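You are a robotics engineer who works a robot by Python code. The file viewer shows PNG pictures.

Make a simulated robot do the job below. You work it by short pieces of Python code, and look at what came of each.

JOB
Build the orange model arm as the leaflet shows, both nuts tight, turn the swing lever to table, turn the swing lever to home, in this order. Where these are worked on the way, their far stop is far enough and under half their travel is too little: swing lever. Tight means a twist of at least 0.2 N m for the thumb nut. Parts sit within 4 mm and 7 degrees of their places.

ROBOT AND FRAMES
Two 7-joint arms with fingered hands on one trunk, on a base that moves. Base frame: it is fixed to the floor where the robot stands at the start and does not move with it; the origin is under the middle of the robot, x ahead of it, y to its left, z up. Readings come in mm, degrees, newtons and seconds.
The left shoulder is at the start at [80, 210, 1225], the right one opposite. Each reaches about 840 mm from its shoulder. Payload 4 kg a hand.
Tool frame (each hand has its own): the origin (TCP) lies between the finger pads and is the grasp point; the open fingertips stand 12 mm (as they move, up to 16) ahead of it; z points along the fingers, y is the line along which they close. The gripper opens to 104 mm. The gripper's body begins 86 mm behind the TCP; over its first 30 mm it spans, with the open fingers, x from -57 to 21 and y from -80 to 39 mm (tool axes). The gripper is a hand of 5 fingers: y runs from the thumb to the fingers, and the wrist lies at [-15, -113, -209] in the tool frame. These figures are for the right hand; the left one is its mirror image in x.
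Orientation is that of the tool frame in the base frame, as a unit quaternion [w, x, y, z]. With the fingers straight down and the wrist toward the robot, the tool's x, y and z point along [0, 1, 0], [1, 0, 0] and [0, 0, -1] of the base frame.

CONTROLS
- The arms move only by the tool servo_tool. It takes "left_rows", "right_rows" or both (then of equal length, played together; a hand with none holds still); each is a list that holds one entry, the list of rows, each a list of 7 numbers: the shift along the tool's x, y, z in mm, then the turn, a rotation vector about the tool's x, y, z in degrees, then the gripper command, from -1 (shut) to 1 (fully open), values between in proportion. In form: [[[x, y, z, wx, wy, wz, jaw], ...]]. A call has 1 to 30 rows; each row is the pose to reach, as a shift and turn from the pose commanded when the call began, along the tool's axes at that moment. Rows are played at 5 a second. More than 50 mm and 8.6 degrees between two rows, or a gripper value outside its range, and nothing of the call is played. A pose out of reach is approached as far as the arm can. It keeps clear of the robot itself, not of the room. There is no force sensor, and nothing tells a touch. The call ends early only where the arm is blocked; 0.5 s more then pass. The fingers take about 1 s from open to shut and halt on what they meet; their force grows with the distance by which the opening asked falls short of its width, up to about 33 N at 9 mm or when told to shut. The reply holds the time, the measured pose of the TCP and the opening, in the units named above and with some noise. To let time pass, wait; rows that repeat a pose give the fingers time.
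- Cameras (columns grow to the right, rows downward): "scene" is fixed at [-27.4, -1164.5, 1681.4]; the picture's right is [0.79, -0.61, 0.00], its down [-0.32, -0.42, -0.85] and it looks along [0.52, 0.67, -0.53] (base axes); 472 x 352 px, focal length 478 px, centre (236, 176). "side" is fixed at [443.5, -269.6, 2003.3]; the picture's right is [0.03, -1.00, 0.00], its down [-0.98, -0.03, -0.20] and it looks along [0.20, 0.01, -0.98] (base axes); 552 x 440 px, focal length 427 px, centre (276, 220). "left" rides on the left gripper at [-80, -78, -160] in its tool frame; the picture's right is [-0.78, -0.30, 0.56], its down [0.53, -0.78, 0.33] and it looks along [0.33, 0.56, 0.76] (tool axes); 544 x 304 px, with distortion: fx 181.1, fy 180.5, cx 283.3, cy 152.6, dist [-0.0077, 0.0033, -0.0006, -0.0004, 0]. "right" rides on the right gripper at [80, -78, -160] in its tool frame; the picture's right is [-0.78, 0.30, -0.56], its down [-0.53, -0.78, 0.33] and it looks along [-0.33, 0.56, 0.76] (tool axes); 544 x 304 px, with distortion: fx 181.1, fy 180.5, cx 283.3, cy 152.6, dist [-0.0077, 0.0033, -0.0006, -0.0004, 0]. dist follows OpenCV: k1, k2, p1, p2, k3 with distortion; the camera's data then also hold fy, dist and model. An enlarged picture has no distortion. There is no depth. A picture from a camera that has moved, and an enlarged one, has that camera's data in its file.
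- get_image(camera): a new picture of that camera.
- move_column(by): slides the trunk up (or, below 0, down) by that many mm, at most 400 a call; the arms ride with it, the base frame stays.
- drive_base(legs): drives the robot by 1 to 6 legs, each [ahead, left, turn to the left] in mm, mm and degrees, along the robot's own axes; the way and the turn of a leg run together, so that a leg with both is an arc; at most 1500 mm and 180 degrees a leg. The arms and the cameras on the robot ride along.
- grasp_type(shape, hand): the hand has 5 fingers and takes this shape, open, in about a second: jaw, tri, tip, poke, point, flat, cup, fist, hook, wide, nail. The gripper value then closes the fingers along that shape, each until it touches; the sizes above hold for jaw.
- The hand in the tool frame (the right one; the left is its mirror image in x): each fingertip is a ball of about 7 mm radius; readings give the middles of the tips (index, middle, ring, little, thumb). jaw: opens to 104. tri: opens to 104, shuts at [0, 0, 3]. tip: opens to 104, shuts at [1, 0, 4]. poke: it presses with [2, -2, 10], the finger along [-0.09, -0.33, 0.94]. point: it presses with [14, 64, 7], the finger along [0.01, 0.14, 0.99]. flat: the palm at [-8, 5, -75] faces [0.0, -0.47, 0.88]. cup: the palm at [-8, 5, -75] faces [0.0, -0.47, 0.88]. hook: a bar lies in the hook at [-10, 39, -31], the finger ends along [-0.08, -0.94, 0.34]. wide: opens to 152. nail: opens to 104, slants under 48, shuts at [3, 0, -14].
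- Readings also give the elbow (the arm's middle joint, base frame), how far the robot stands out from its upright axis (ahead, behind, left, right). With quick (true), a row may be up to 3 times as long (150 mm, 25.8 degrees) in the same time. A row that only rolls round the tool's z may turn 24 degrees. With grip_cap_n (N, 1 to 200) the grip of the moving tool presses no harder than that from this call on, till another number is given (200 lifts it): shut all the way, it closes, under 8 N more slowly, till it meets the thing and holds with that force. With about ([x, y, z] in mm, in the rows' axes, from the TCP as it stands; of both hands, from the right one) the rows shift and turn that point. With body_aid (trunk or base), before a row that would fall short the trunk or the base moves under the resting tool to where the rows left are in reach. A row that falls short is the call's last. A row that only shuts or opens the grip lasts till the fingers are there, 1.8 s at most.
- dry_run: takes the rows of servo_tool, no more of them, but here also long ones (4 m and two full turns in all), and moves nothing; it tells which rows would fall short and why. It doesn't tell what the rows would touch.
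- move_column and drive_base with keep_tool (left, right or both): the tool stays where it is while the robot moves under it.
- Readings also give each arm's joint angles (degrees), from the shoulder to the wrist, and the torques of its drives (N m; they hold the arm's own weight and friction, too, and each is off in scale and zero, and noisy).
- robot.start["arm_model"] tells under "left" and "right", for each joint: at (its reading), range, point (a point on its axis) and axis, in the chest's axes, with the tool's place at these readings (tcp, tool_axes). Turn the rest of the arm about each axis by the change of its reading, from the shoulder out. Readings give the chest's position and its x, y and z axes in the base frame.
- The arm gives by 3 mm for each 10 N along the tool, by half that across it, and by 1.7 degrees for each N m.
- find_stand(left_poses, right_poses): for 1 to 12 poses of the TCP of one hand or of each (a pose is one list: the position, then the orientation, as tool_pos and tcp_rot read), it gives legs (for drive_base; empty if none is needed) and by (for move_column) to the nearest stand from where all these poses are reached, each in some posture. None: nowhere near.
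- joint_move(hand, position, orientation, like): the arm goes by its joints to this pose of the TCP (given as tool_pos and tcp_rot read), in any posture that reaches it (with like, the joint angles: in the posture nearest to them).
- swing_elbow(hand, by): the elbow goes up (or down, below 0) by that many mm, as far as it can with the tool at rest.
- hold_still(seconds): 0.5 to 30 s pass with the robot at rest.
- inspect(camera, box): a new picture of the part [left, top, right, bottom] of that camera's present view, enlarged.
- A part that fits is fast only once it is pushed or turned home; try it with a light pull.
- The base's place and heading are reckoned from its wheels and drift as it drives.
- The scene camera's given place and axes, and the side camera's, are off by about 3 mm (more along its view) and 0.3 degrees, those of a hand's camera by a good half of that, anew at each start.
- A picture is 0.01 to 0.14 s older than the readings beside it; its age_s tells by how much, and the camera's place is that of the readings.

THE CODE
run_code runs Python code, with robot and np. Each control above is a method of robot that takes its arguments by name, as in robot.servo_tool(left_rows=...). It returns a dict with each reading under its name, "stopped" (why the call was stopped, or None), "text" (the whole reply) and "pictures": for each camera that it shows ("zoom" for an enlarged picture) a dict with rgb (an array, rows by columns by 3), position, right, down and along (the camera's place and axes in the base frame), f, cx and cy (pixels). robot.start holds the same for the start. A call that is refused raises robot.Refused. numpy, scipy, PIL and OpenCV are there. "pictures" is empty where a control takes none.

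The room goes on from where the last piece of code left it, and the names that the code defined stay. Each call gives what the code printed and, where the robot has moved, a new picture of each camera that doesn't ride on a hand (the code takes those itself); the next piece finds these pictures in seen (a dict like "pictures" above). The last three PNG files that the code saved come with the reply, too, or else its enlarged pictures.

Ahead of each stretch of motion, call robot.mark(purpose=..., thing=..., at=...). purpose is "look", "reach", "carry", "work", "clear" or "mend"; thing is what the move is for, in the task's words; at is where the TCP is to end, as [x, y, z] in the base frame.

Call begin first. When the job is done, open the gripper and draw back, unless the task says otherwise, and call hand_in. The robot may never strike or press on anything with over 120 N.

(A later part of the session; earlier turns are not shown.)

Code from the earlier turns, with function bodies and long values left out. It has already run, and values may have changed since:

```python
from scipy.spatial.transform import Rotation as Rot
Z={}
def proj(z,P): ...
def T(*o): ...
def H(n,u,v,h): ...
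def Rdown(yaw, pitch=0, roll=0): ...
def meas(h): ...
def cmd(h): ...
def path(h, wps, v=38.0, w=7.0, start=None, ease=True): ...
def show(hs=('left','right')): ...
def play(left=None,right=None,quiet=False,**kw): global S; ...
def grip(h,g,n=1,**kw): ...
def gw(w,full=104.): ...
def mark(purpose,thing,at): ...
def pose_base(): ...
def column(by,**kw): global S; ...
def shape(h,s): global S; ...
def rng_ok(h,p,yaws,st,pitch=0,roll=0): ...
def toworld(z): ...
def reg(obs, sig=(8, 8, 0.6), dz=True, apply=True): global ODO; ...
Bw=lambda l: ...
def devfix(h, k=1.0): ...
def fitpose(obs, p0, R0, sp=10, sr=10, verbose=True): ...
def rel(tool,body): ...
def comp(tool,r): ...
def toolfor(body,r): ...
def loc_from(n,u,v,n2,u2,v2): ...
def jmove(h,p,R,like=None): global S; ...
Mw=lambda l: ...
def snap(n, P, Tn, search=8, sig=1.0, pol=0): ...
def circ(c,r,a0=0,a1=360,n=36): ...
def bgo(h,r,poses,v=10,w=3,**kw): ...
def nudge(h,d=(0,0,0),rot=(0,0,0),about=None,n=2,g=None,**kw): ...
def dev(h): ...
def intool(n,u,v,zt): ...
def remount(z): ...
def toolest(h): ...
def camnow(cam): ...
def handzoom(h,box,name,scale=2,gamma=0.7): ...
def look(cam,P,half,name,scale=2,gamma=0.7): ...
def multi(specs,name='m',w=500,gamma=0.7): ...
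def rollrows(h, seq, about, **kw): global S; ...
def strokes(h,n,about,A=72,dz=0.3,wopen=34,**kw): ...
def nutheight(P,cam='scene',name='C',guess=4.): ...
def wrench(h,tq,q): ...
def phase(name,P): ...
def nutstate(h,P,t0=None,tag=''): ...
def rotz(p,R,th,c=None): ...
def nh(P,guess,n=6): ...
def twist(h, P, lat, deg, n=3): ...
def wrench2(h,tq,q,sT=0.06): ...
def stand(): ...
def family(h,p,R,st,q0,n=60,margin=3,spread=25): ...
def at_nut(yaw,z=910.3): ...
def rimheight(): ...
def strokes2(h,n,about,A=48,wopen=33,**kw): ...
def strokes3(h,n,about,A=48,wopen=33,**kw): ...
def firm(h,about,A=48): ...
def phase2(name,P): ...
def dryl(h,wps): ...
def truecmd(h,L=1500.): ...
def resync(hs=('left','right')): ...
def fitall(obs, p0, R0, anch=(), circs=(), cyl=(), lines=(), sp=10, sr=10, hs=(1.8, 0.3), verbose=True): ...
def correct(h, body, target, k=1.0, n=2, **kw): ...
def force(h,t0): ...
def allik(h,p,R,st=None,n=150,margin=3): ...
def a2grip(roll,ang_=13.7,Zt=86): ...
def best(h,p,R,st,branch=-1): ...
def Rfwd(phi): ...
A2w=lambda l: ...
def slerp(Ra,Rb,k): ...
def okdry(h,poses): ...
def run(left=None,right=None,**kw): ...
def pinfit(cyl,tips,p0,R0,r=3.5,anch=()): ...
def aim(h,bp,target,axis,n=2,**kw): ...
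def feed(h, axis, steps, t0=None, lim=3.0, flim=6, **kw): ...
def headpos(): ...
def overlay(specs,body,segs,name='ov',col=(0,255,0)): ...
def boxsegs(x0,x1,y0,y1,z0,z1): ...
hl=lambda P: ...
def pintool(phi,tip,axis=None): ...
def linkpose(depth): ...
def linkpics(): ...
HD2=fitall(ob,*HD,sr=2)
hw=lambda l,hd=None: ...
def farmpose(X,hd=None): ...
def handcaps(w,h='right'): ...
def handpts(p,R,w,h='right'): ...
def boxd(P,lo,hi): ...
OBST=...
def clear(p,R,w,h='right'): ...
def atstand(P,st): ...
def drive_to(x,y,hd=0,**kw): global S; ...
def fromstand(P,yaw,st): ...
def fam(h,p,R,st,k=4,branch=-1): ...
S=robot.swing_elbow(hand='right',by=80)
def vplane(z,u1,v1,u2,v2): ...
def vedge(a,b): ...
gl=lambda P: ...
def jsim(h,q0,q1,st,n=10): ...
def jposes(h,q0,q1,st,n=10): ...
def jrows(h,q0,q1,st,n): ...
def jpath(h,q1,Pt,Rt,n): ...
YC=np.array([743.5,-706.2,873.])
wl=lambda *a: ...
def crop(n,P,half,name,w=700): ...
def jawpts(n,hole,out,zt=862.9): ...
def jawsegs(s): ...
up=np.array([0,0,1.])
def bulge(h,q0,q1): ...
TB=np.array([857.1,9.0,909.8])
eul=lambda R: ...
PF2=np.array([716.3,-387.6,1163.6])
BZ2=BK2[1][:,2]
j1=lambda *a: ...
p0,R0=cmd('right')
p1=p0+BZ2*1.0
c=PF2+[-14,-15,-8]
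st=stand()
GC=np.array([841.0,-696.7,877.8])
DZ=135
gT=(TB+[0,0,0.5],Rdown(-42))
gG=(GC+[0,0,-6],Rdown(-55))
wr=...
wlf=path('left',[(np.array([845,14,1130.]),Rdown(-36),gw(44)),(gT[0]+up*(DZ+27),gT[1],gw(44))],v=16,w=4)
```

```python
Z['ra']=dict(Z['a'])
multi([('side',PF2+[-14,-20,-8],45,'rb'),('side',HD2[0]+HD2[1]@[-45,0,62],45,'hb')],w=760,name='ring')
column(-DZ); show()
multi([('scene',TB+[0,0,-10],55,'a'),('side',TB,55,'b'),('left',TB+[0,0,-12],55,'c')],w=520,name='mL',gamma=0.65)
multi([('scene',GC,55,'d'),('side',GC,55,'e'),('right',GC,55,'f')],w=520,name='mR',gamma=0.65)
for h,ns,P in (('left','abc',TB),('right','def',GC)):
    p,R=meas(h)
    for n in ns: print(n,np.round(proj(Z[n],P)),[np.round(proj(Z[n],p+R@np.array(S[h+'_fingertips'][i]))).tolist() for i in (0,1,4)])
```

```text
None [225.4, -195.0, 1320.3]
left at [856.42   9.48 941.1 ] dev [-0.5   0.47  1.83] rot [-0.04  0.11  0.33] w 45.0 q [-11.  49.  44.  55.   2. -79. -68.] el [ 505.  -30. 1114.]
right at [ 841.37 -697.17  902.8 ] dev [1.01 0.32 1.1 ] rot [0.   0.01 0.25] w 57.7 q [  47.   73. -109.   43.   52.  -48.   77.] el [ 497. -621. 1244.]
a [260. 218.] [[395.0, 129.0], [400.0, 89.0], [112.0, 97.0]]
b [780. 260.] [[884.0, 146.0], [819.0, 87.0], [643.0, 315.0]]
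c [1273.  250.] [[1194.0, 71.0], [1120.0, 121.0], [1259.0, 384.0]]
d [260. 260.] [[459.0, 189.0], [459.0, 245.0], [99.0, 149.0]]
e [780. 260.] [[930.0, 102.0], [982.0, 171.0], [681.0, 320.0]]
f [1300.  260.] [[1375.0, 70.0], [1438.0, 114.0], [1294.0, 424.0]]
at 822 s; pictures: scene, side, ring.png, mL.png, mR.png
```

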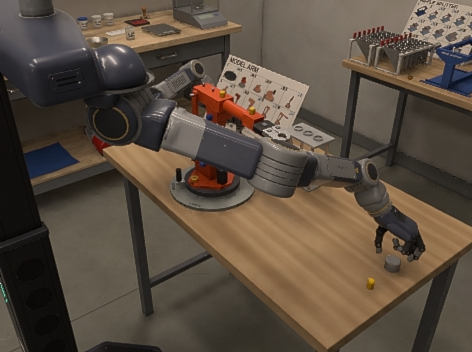

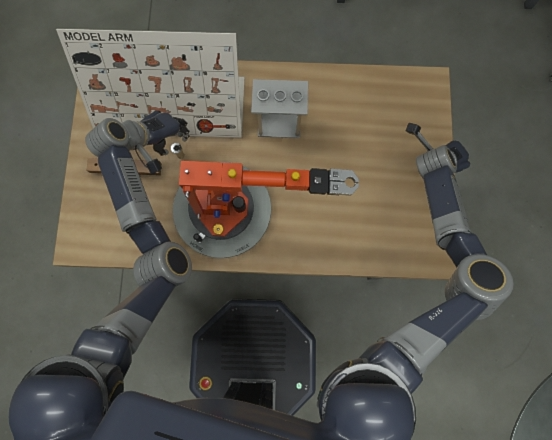

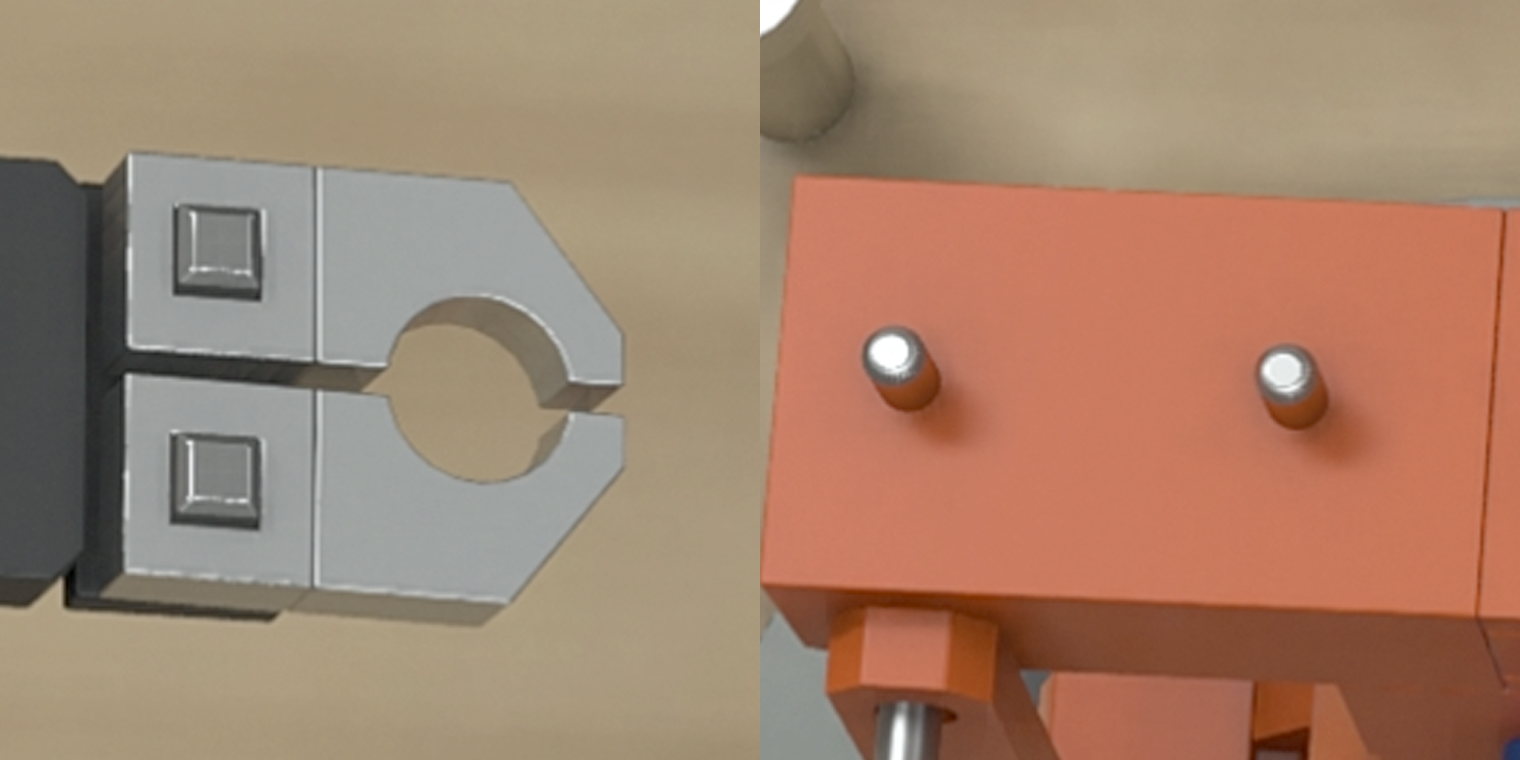

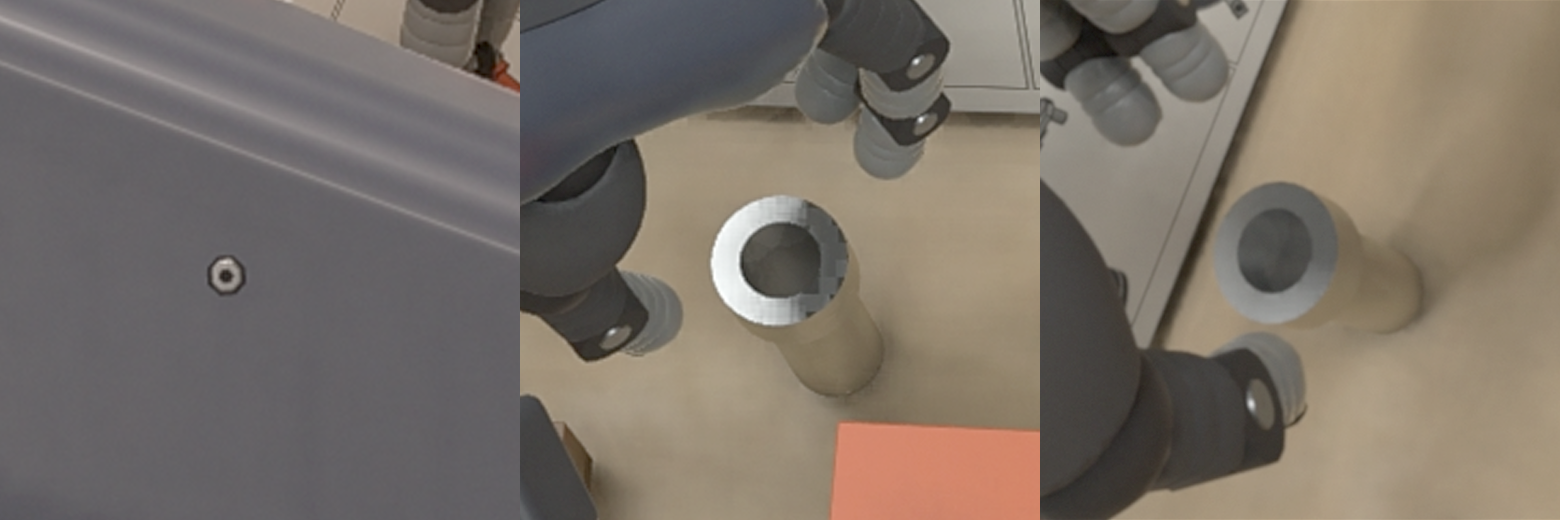

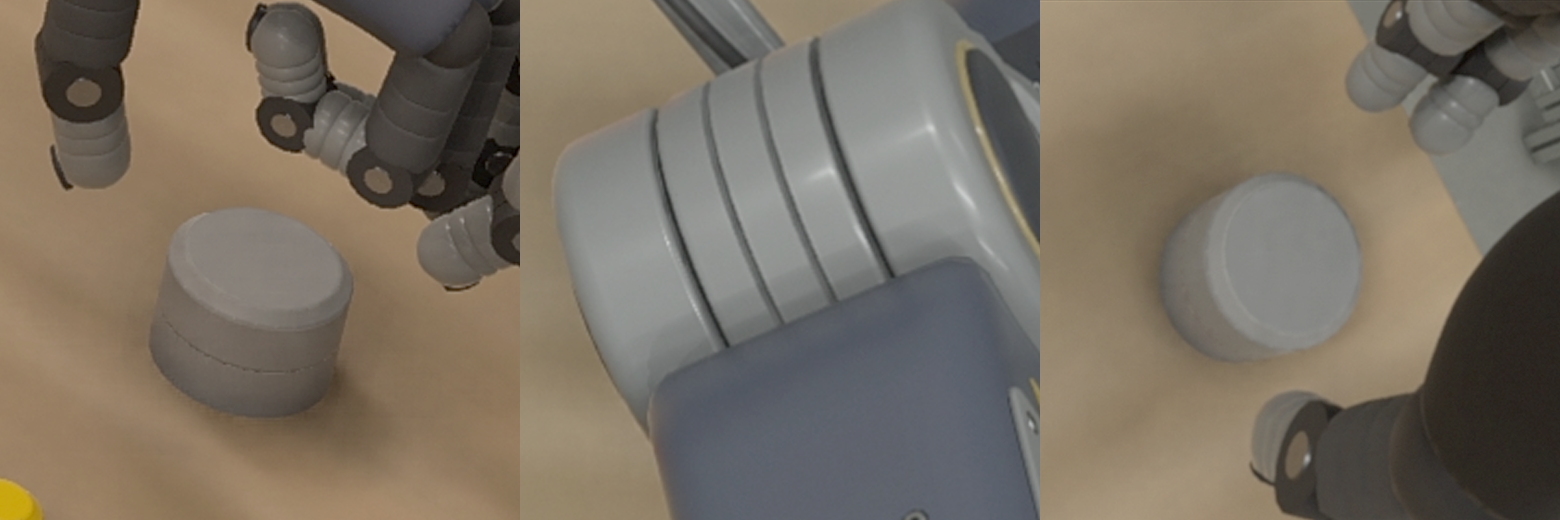

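```python
run(left=path('left',[(TB+[-0.3,0.8,-1.5],gT[1],gw(42),11)]),right=path('right',[(gG[0]+[0.3,-0.8,0.5],gG[1],gw(54),11)]))
pl,Rl=cmd('left'); pr_,Rr=cmd('right')
play(left=[(pl,Rl,-1)],right=[(pr_,Rr,-1)],grip_cap_n=12)
print(S['left_fingertips'],S['right_fingertips'])
multi([('side',TB,45,'b'),('left',TB+[0,0,-12],45,'c')],w=620,name='mL',gamma=0.65)
multi([('scene',GC,45,'d'),('right',GC,45,'f')],w=620,name='mR',gamma=0.65)
```

```text
left at [856.79  12.27 907.  ] dev [-0.01  2.47 -1.3 ] rot [0.01 0.26 0.34] w 43.8 q [ -9.  48.  44.  50.   4. -74. -70.] el [ 501.  -23. 1109.]
right at [ 841.28 -696.87  873.4 ] dev [-0.02  0.63  1.1 ] rot [0.11 0.03 0.26] w 53.4 q [  45.   70. -109.   38.   50.  -45.   76.] el [ 501. -607. 1220.]
left at [856.31   9.18 908.1 ] dev [-0.49 -0.62 -0.2 ] rot [-0.05  0.11  0.34] w 20.9 q [-10.  48.  44.  50.   4. -74. -70.] el [ 501.  -23. 1110.]
right at [ 841.28 -696.97  873.3 ] dev [-0.02  0.53  1.  ] rot [0.11 0.03 0.26] w 29.7 q [  45.   70. -109.   38.   50.  -45.   76.] el [ 501. -607. 1220.]
[[-8.8, 17.2, 4.0], [8.7, 15.9, 3.6], [24.4, -6.2, -63.5], [36.5, -6.0, -68.2], [0.1, -20.3, 3.8]] [[8.5, 22.4, 3.9], [-8.6, 20.1, 4.3], [-24.2, -5.9, -64.3], [-36.3, -7.1, -69.1], [0.3, -23.7, 2.5]]
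at 826 s; pictures: scene, side, mL.png, mR.png
```

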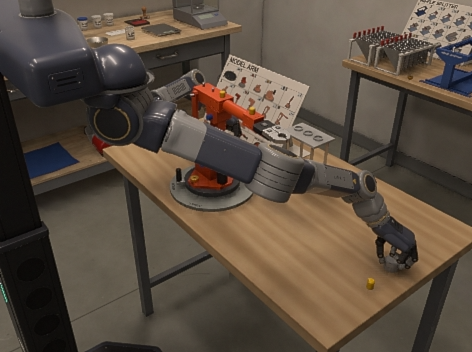

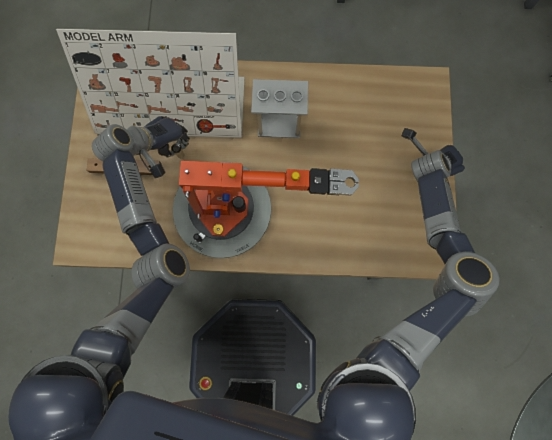

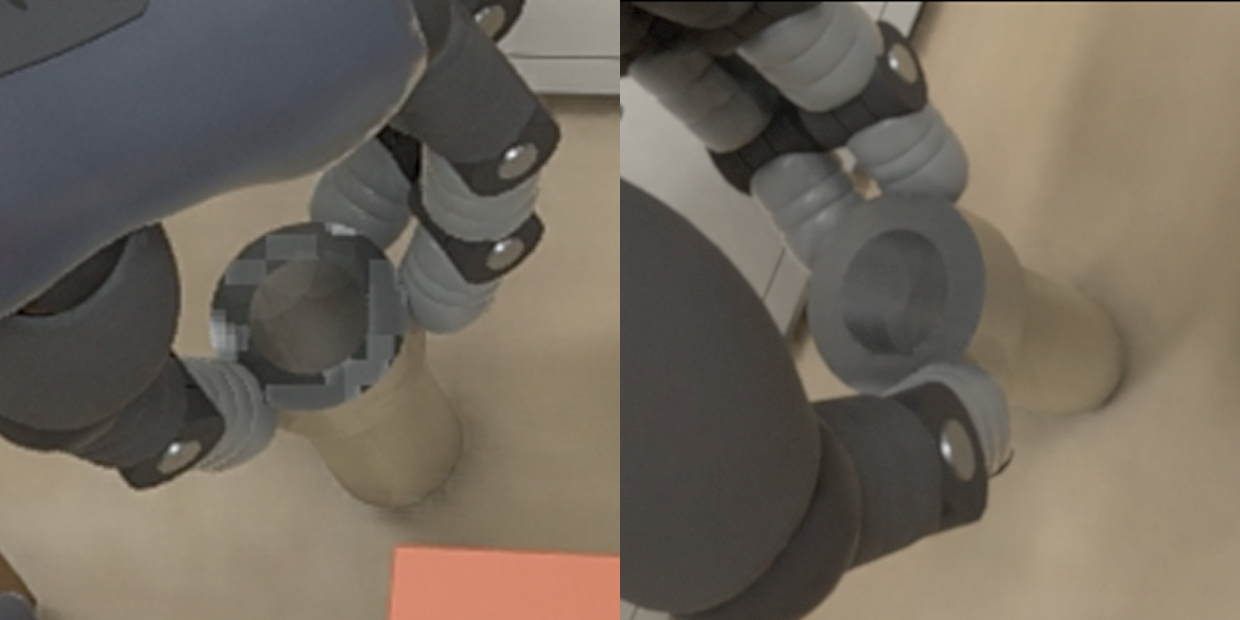

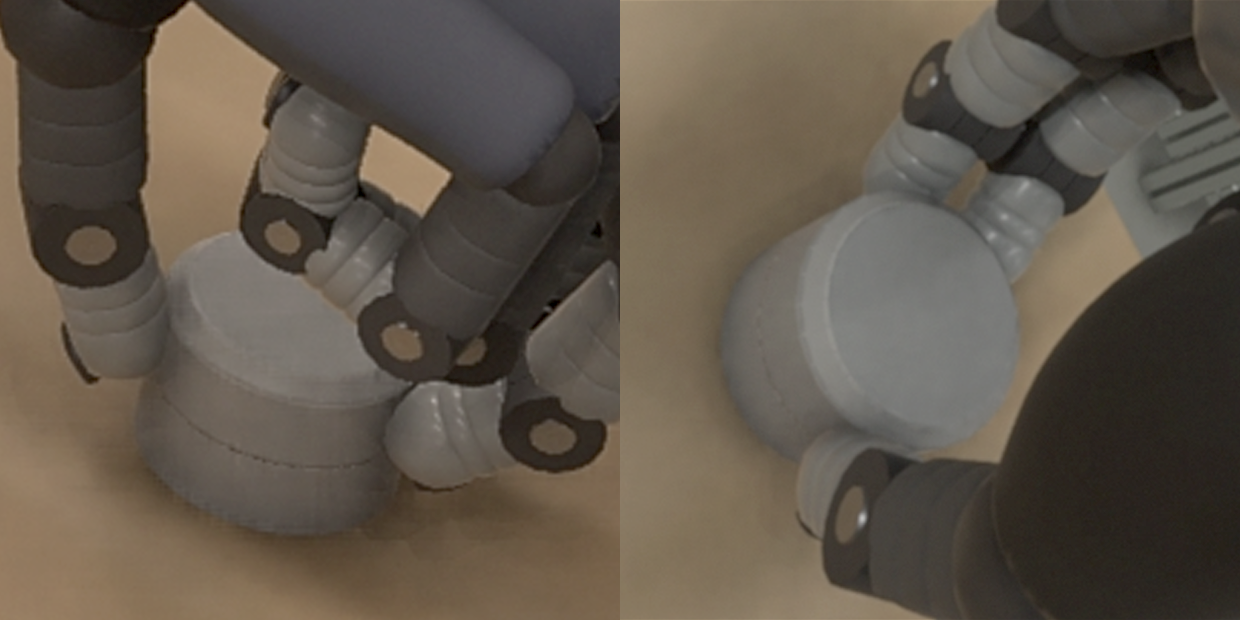

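```python
relT=rel(meas('left'),(np.array([*H('b',309,316,909.8)[:2],851.]),np.eye(3))); print(relT[0])
relC=rel(meas('right'),(np.array([GC[0],GC[1],851.]),np.eye(3))); print(relC[0])
print(T('ra',385,356,'rb',623,416),T('ra',401,346,'rb',622,384),T('ra',51,221,'rb',126,572),T('ra',271,142,'rb',131,153),T('ra',218,356,'rb',509,601),T('ra',447,270,'rb',512,183), j1(49.9,12.2,11.9), j1(32,13.5,11.9))
mark('carry','sample tube',j1(32,13.5,11.9)+[0,0,10])
column(1456-stand()[3]); show()
print(S['left_fingertips'],S['right_fingertips'])
```

```text
[-0.06  0.02 57.1 ]
[-0.09 -0.33 22.3 ]
(array([ 699.85, -437.04, 1151.84]), [0.06, 0.06]) (array([ 703.65, -436.86, 1152.45]), [0.02, 0.02]) (array([ 676.4 , -377.  , 1160.95]), [0.04, 0.04]) (array([ 727.66, -377.28, 1161.07]), [0.01, 0.01]) (array([ 675.53, -422.61, 1153.91]), [0.75, 0.75]) (array([ 727.4 , -423.43, 1154.29]), [0.26, 0.26]) [ 699.13 -437.01 1153.99] [ 700.85 -419.27 1156.11]
None [225.6, -195.8, 1456.4]
left at [ 855.57   11.4  1043.3 ] dev [-1.58  0.89  0.2 ] rot [0.01 0.25 0.33] w 20.9 q [-10.  48.  44.  50.   4. -74. -70.] el [ 504.  -22. 1246.]
right at [ 842.   -695.98 1007.3 ] dev [ 1.31  0.87 -0.52] rot [0.08 0.14 0.26] w 29.7 q [  45.   70. -109.   37.   51.  -45.   76.] el [ 503. -609. 1359.]
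[[-8.8, 17.2, 4.0], [8.7, 15.9, 3.6], [24.2, -5.0, -65.1], [36.9, -5.8, -70.0], [0.1, -20.3, 3.8]] [[8.5, 22.4, 3.9], [-8.6, 20.1, 4.3], [-25.5, -4.4, -65.6], [-37.1, -5.8, -71.0], [0.3, -23.7, 2.5]]
at 828 s; pictures: scene, side
```

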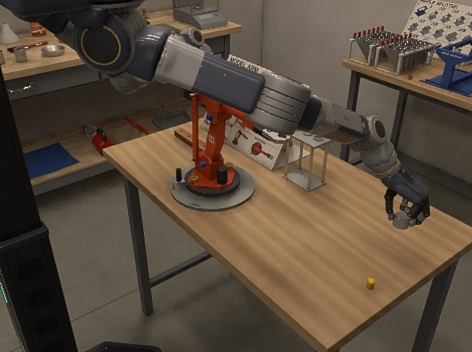

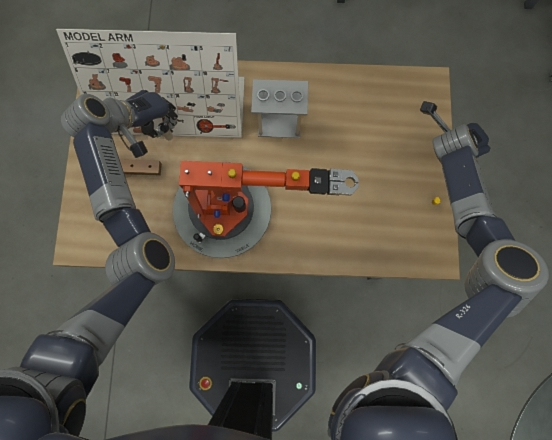

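```python
RA=np.array([0,-np.sin(np.radians(8.0)),np.cos(np.radians(8.0))]); RC=np.array([*H('rb',479,389.5,1154.8)]); print(RC)
Qt=Rot.from_rotvec([np.radians(7.5),0,0]).as_matrix(); print(Qt[:,2])
hT=toolfor((RC+RA*14,Qt),relT); print(hT[0])
wlf=path('left',[(np.array([845,-5,1160.]),Rdown(-40)),(np.array([815,-130,1262.]),Rdown(-38)),(np.array([750,-380,1262.]),Qt@Rdown(-42)),(hT[0]+[8,0,14],hT[1],None,25),(hT[0],hT[1],None,12)])
wr=path('right',[(np.array([810,-665,1120.]),Rdown(-38)),(np.array([750,-600,1215.]),Rdown(-10))],v=26,w=5)
def tubeclear(p,R):
    b=comp((p,R),relT); P=np.array([b[0]+b[1][:,2]*k for k in (0,20,40,58)]); return min(float((boxd(P,*bx)-14).min()) for k,bx in OBST.items() if k!='leaf')
print([round(tubeclear(p,R)) for p,R,g in wlf],[clear(p,R,28,'left')[1] for p,R,g in wlf])
run(left=wlf,right=wr)
Tp=comp(meas('left'),relT); c=RC+[0,0,25]
multi([('scene',c,55,'a'),('side',c,55,'b'),('left',c,55,'c')],w=520,gamma=0.6)
def cylsegs(r,z0,z1,n=16):
    A=np.linspace(0,2*np.pi,n+1); return [((r*np.cos(a),r*np.sin(a),z),(r*np.cos(b),r*np.sin(b),z)) for z in (z0,z1) for a,b in zip(A[:-1],A[1:])]
TS=cylsegs(10.3,0,48.5)+cylsegs(14,48.5,58.8)
overlay(['a','b','c'],Tp,TS)
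```

```text
[ 701.74 -419.46 1154.8 ]
[ 0.   -0.13  0.99]
[ 701.88 -428.75 1225.29]
[146, 130, 121, 113, 101, 88, 80, 73, 66, 58, 49, 41, 32, 22, 12, -1, -14, -14, -14, -14] [8.8, 21.5, 36.8, 56.1, 81.5, 83.9, 86.2, 87.2, 82.2, 77.1, 72.2, 67.7, 63.7, 60.6, 58.7, 54.3, 42.8, 33.7, 24.1, 18.9]
left at [ 701.89 -428.32 1223.9 ] dev [ 0.01  0.44 -1.39] rot [-0.21 -0.08 -0.17] w 20.9 q [-61.  61.  22.  59. -25. -84.  -5.] el [ 417. -203. 1297.]
right at [ 750.71 -600.72 1214.6 ] dev [ 0.71 -0.72 -0.4 ] rot [0.25 0.06 0.03] w 30.0 q [  76.   96. -102.   94.   73.  -46.   38.] el [ 370. -690. 1493.]
at 833 s; pictures: scene, side, m.png, ov.png
```

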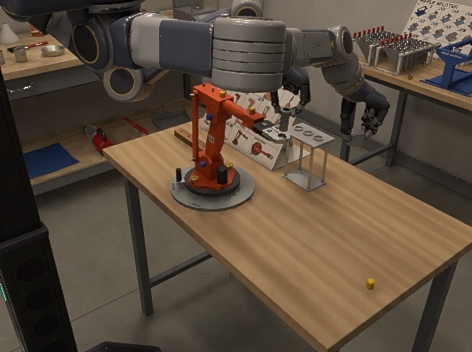

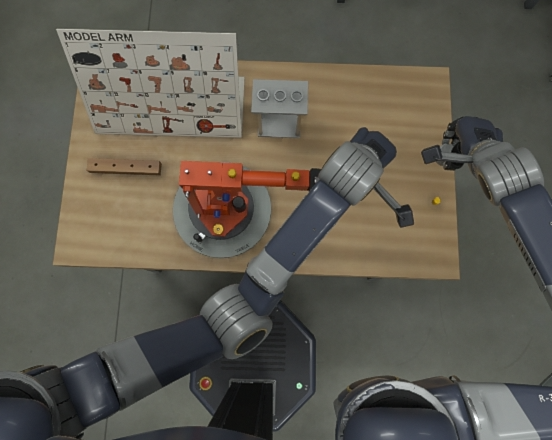

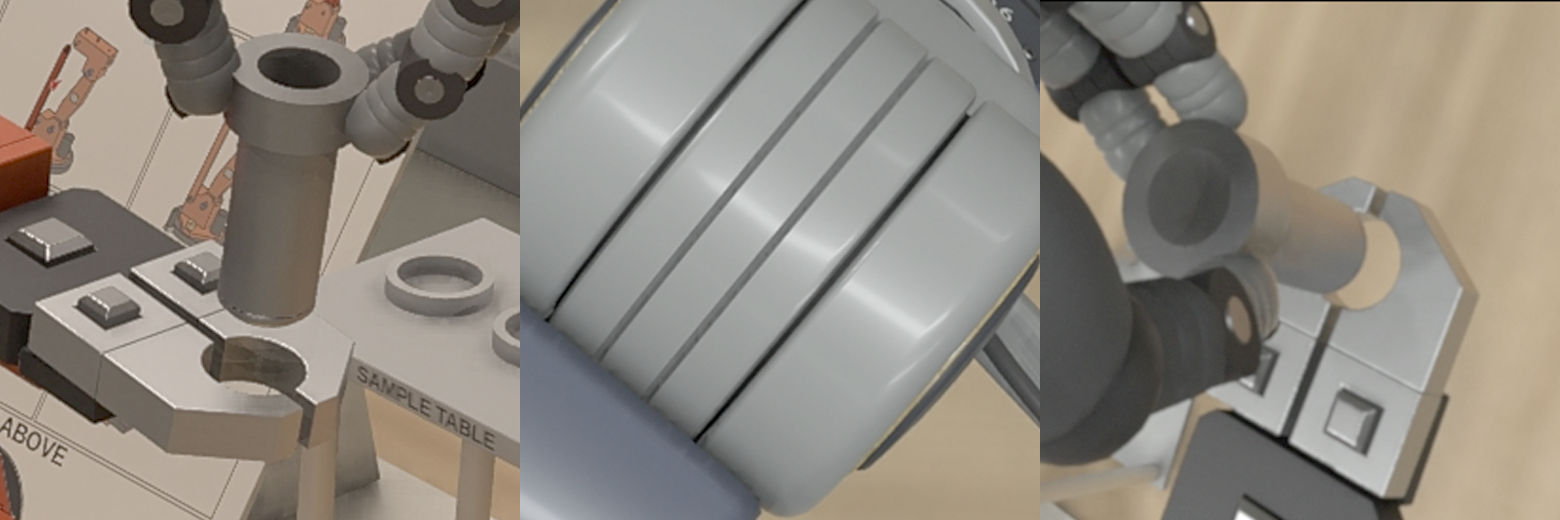

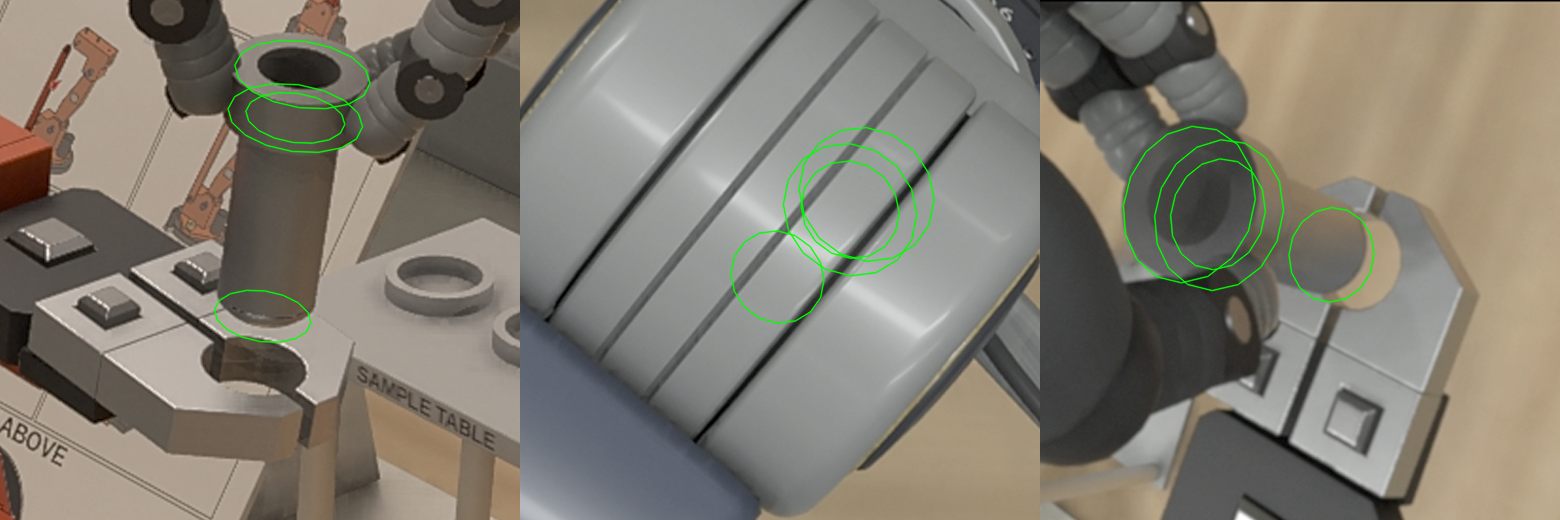

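```python
multi([('scene',c+[0,0,2],50,'a'),('left',c,42,'c')],w=780,gamma=0.6)
print(proj(Z['a'],RC),proj(Z['c'],RC))
JP={'nt':T('ra',385,356,'rb',623,416)[0],'ft':T('ra',401,346,'rb',622,384)[0],'nk':T('ra',218,356,'rb',509,601)[0],'fk':T('ra',447,270,'rb',512,183)[0],'fr':T('ra',271,142,'rb',131,153)[0],'nr':T('ra',51,221,'rb',126,572)[0]}
for k,P in JP.items(): print(k,np.round(proj(Z['a'],P)),np.round(proj(Z['c'],P)))
```

```text
[378.79 578.42] [1277.55  396.87]
nt [460. 652.] [1349.  261.]
ft [481. 639.] [1318.  251.]
nk [245. 651.] [1494.  460.]
fk [543. 538.] [1115.  289.]
fr [309. 370.] [967. 646.]
nr [ 18. 474.] [1331.  866.]
at 833 s; pictures: m.png
```

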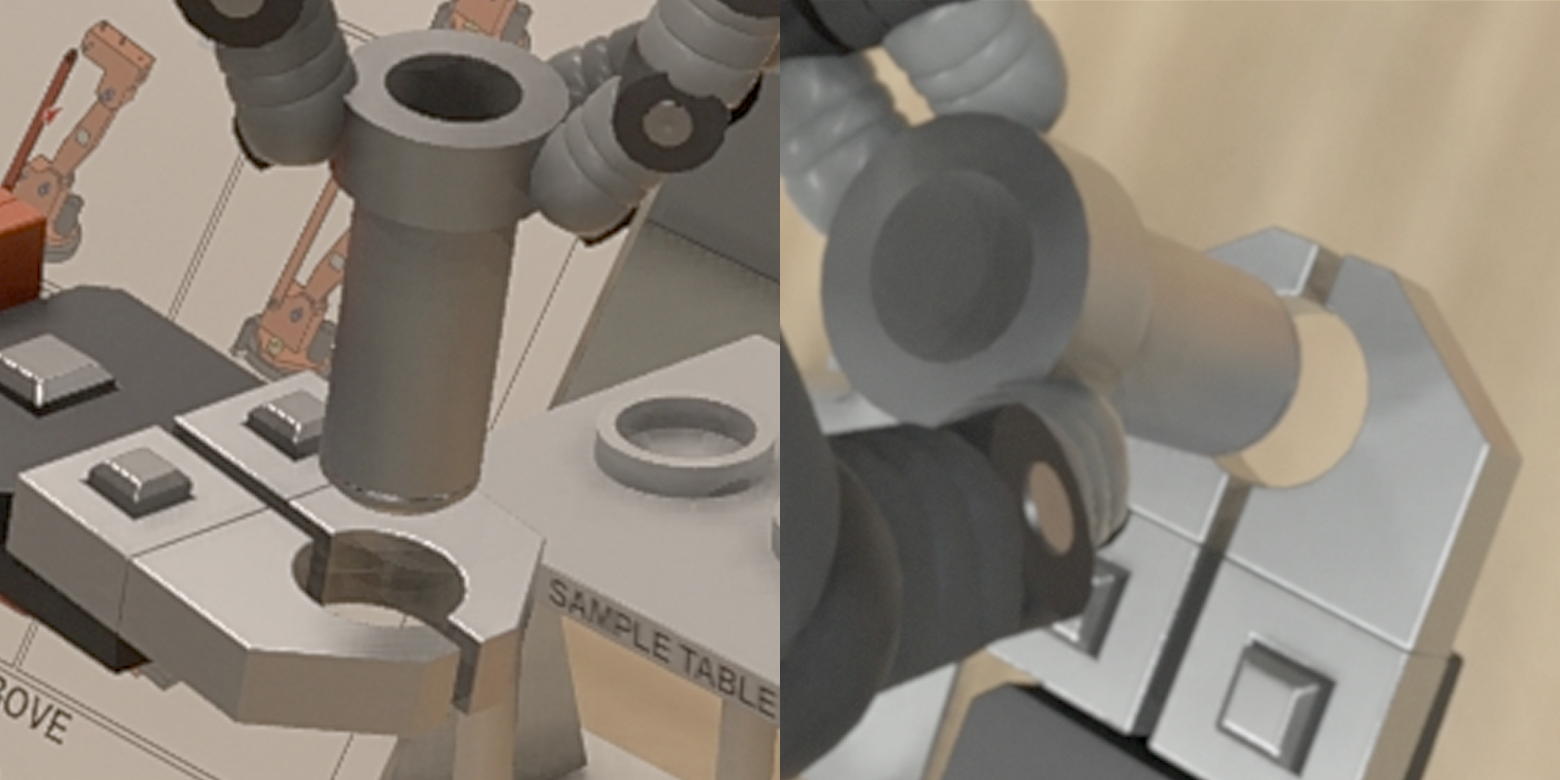

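```python
sm=JP['nr']+(JP['nk']-JP['nr'])*22.4/46.5
an=[('c',JP['nt'],1346,254),('c',JP['ft'],1315,244),('c',JP['nk'],1487,447),('c',sm,1411,648)]
cy=[(n,[0,0,0],[0,0,1],10.35,u,v) for n,u,v in [('a',354,210),('a',321,460),('a',516,230),('a',480,485),('c',1160,237),('c',1250,278),('c',1130,432),('c',1215,456)]]
Tf=fitall([('a',(0,0,58.8),453,87),('c',(0,0,58.8),952,266)],*Tp,anch=an,cyl=cy)
d=Tf[0]-RC; print('off',d-RA*(d@RA),'h',d@RA,'axis',Tf[1][:,2])
relT=rel(meas('left'),Tf)
if np.linalg.norm(d-RA*(d@RA))<4:
    aim('left',Tf,RC+RA*2,RA,n=3)
    Tp=comp(meas('left'),relT)
    multi([('scene',c+[0,0,-10],50,'a'),('left',c+[0,0,-10],42,'c')],w=780,gamma=0.6)
    TS=cylsegs(10.35,2,46.8)+cylsegs(14,46.8,58.8)
    overlay(['a','c'],Tp,TS); print(Tp[0]-RC)
```

```text
fit shift [ 0.47 -0.41  2.03] rot [-0.08 -1.88 -0.24] sd [0.61 0.42 0.68 0.6  1.53 9.93] 
 cams ['left'] [-0.4   0.32 -3.78 -0.    0.    0.08] 
 res [ 0.  -0.   0.   0.1 -0.1  0.  -0.1 -0.1 -0.2 -0.2 -0.3 -0.2 -0.  -0.2  0.1 -0.2  0.2 -0.  -0.4  0.4]
off [ 0.58 -0.1  -0.01] h 14.632673138328041 axis [-0.03 -0.13  0.99]
left at [ 703.88 -428.57 1211.5 ] dev [ 0.63 -0.9  -1.17] rot [-0.07  0.09 -0.16] w 20.9 q [-60.  61.  23.  56. -24. -84.  -4.] el [ 419. -202. 1297.]
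[ 0.5  -1.49  2.22]
at 834 s; pictures: scene, side, m.png, ov.png
```

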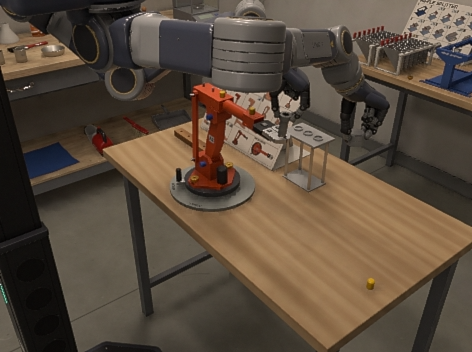

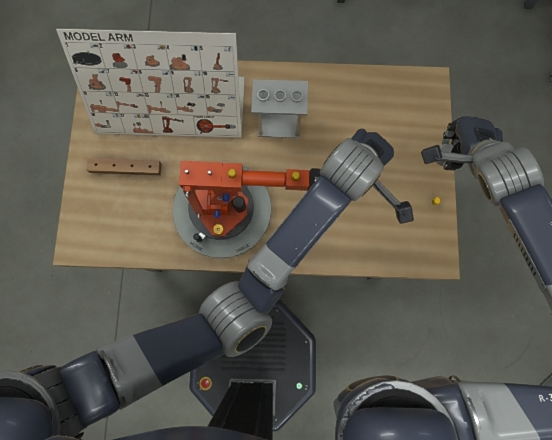

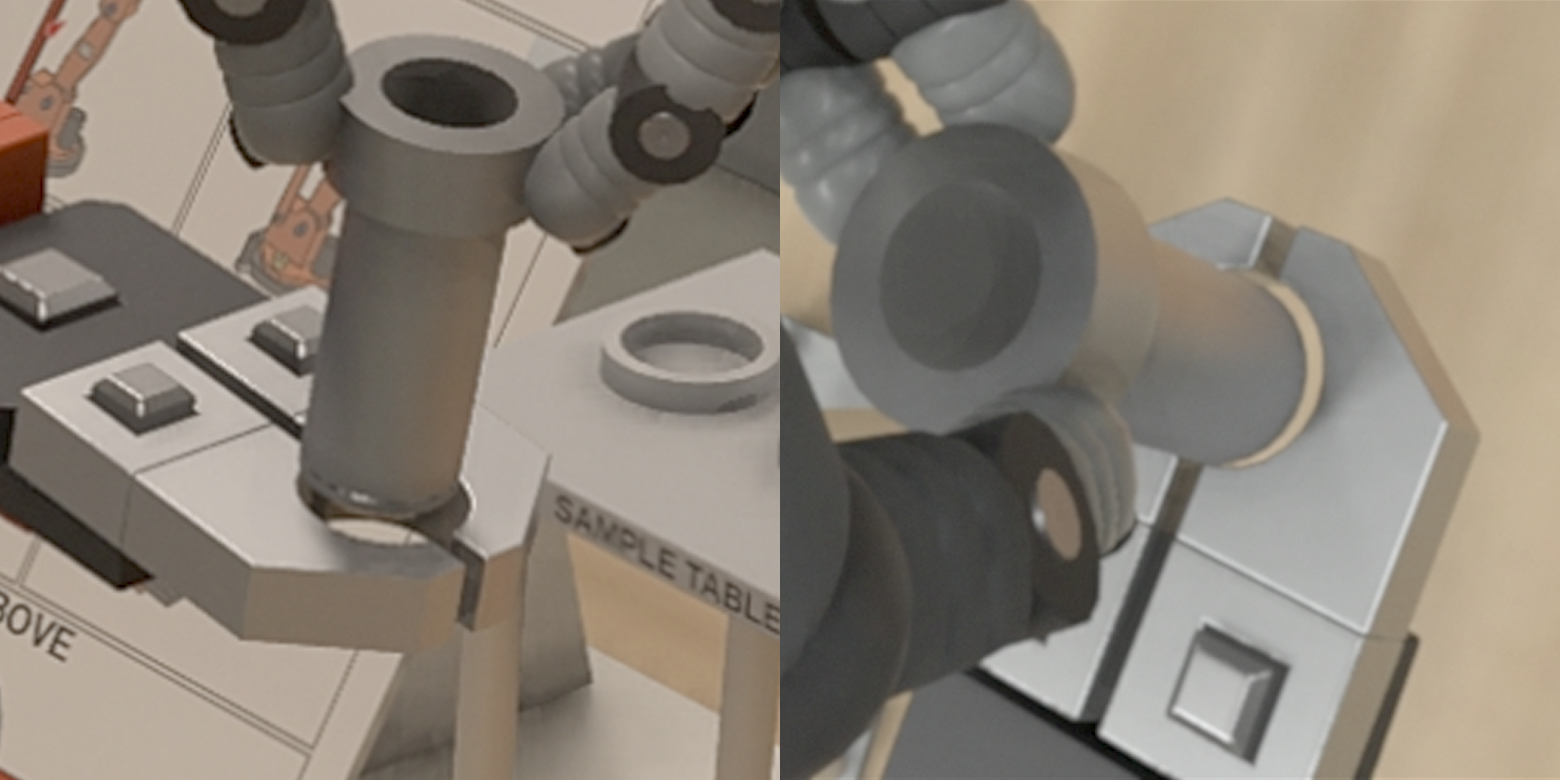

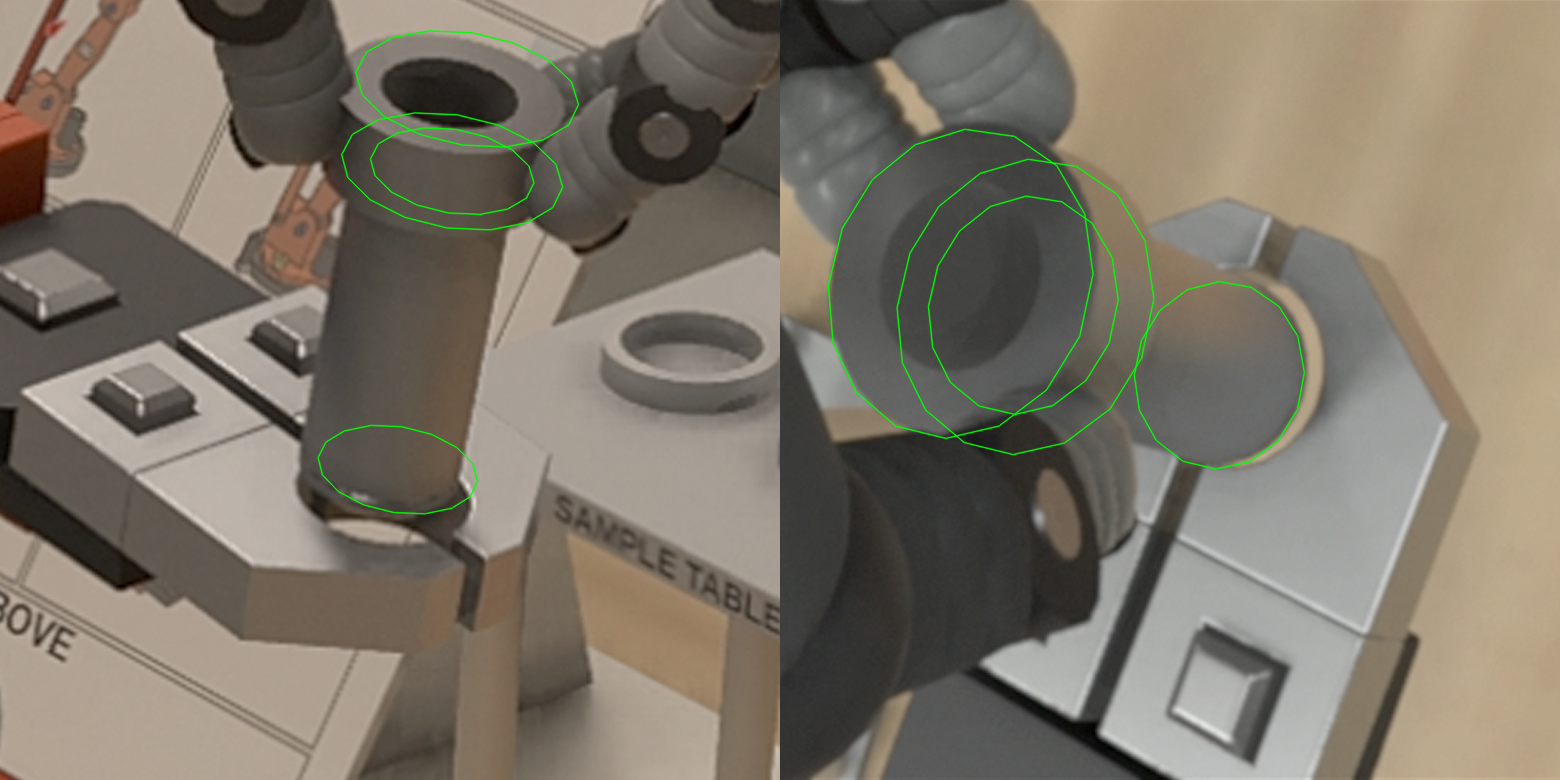

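```python
t00=np.array(S['left_joint torques'])
nudge('left',-RA*14+[0.5,-0.3,0],n=5); print(force('left',t00))
multi([('scene',c+[0,0,-10],50,'a'),('left',c+[0,0,-10],42,'c')],w=780,gamma=0.6)
```

```text
left at [ 704.57 -425.39 1200.4 ] dev [0.81 0.63 1.59] rot [-0.12 -0.06 -0.17] w 20.9 q [-60.  60.  23.  56. -24. -82.  -4.] el [ 416. -202. 1289.]
[-0.15 -0.07 -0.16]
at 836 s; pictures: scene, side, m.png
```

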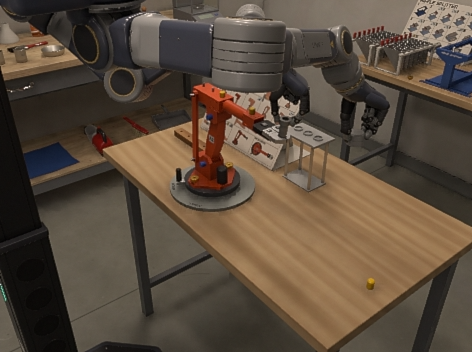

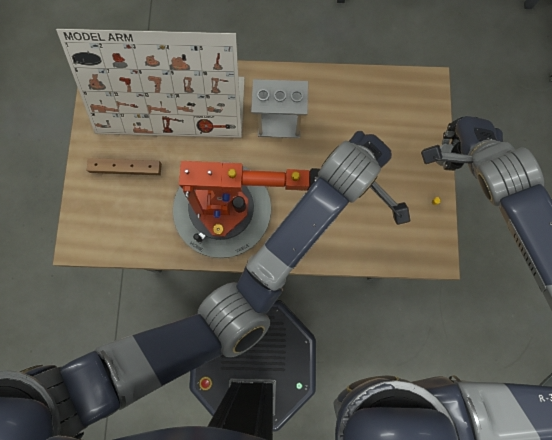

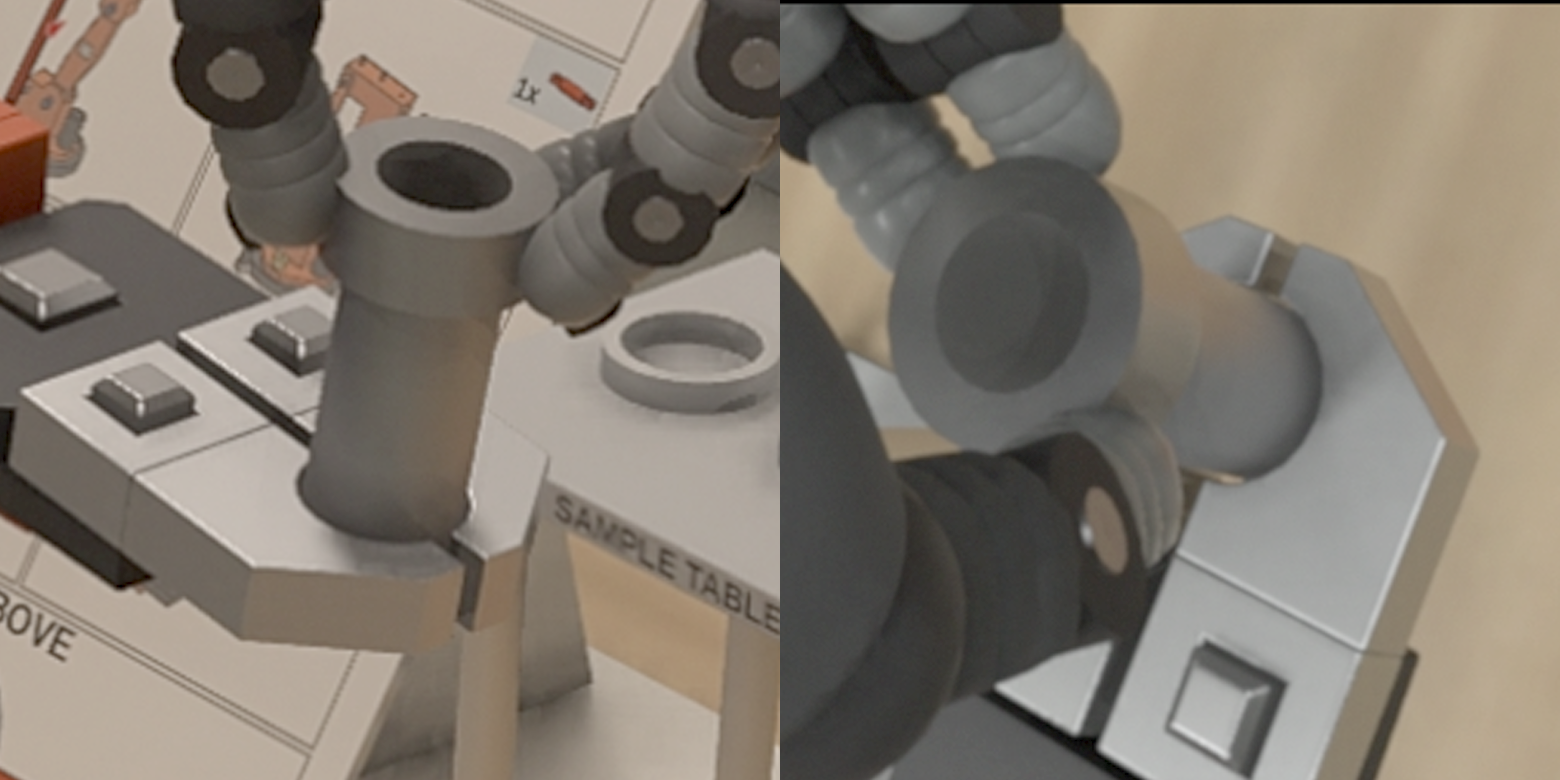

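```python
p0,R0=cmd('left')
run(left=path('left',[(p0-RA*34+[-0.4,0.3,0],R0,None,6)])); print(force('left',t00))
multi([('scene',RC+[0,0,-8],55,'a'),('left',RC+[0,0,5],42,'c')],w=780,gamma=0.6)
```

```text
left at [ 704.5  -420.18 1166.  ] dev [1.14 0.8  0.86] rot [-0.12 -0.06 -0.17] w 20.9 q [-60.  56.  23.  57. -23. -79.  -4.] el [ 412. -188. 1276.]
[ 0.19  0.87 -0.85]
at 837 s; pictures: scene, side, m.png
```

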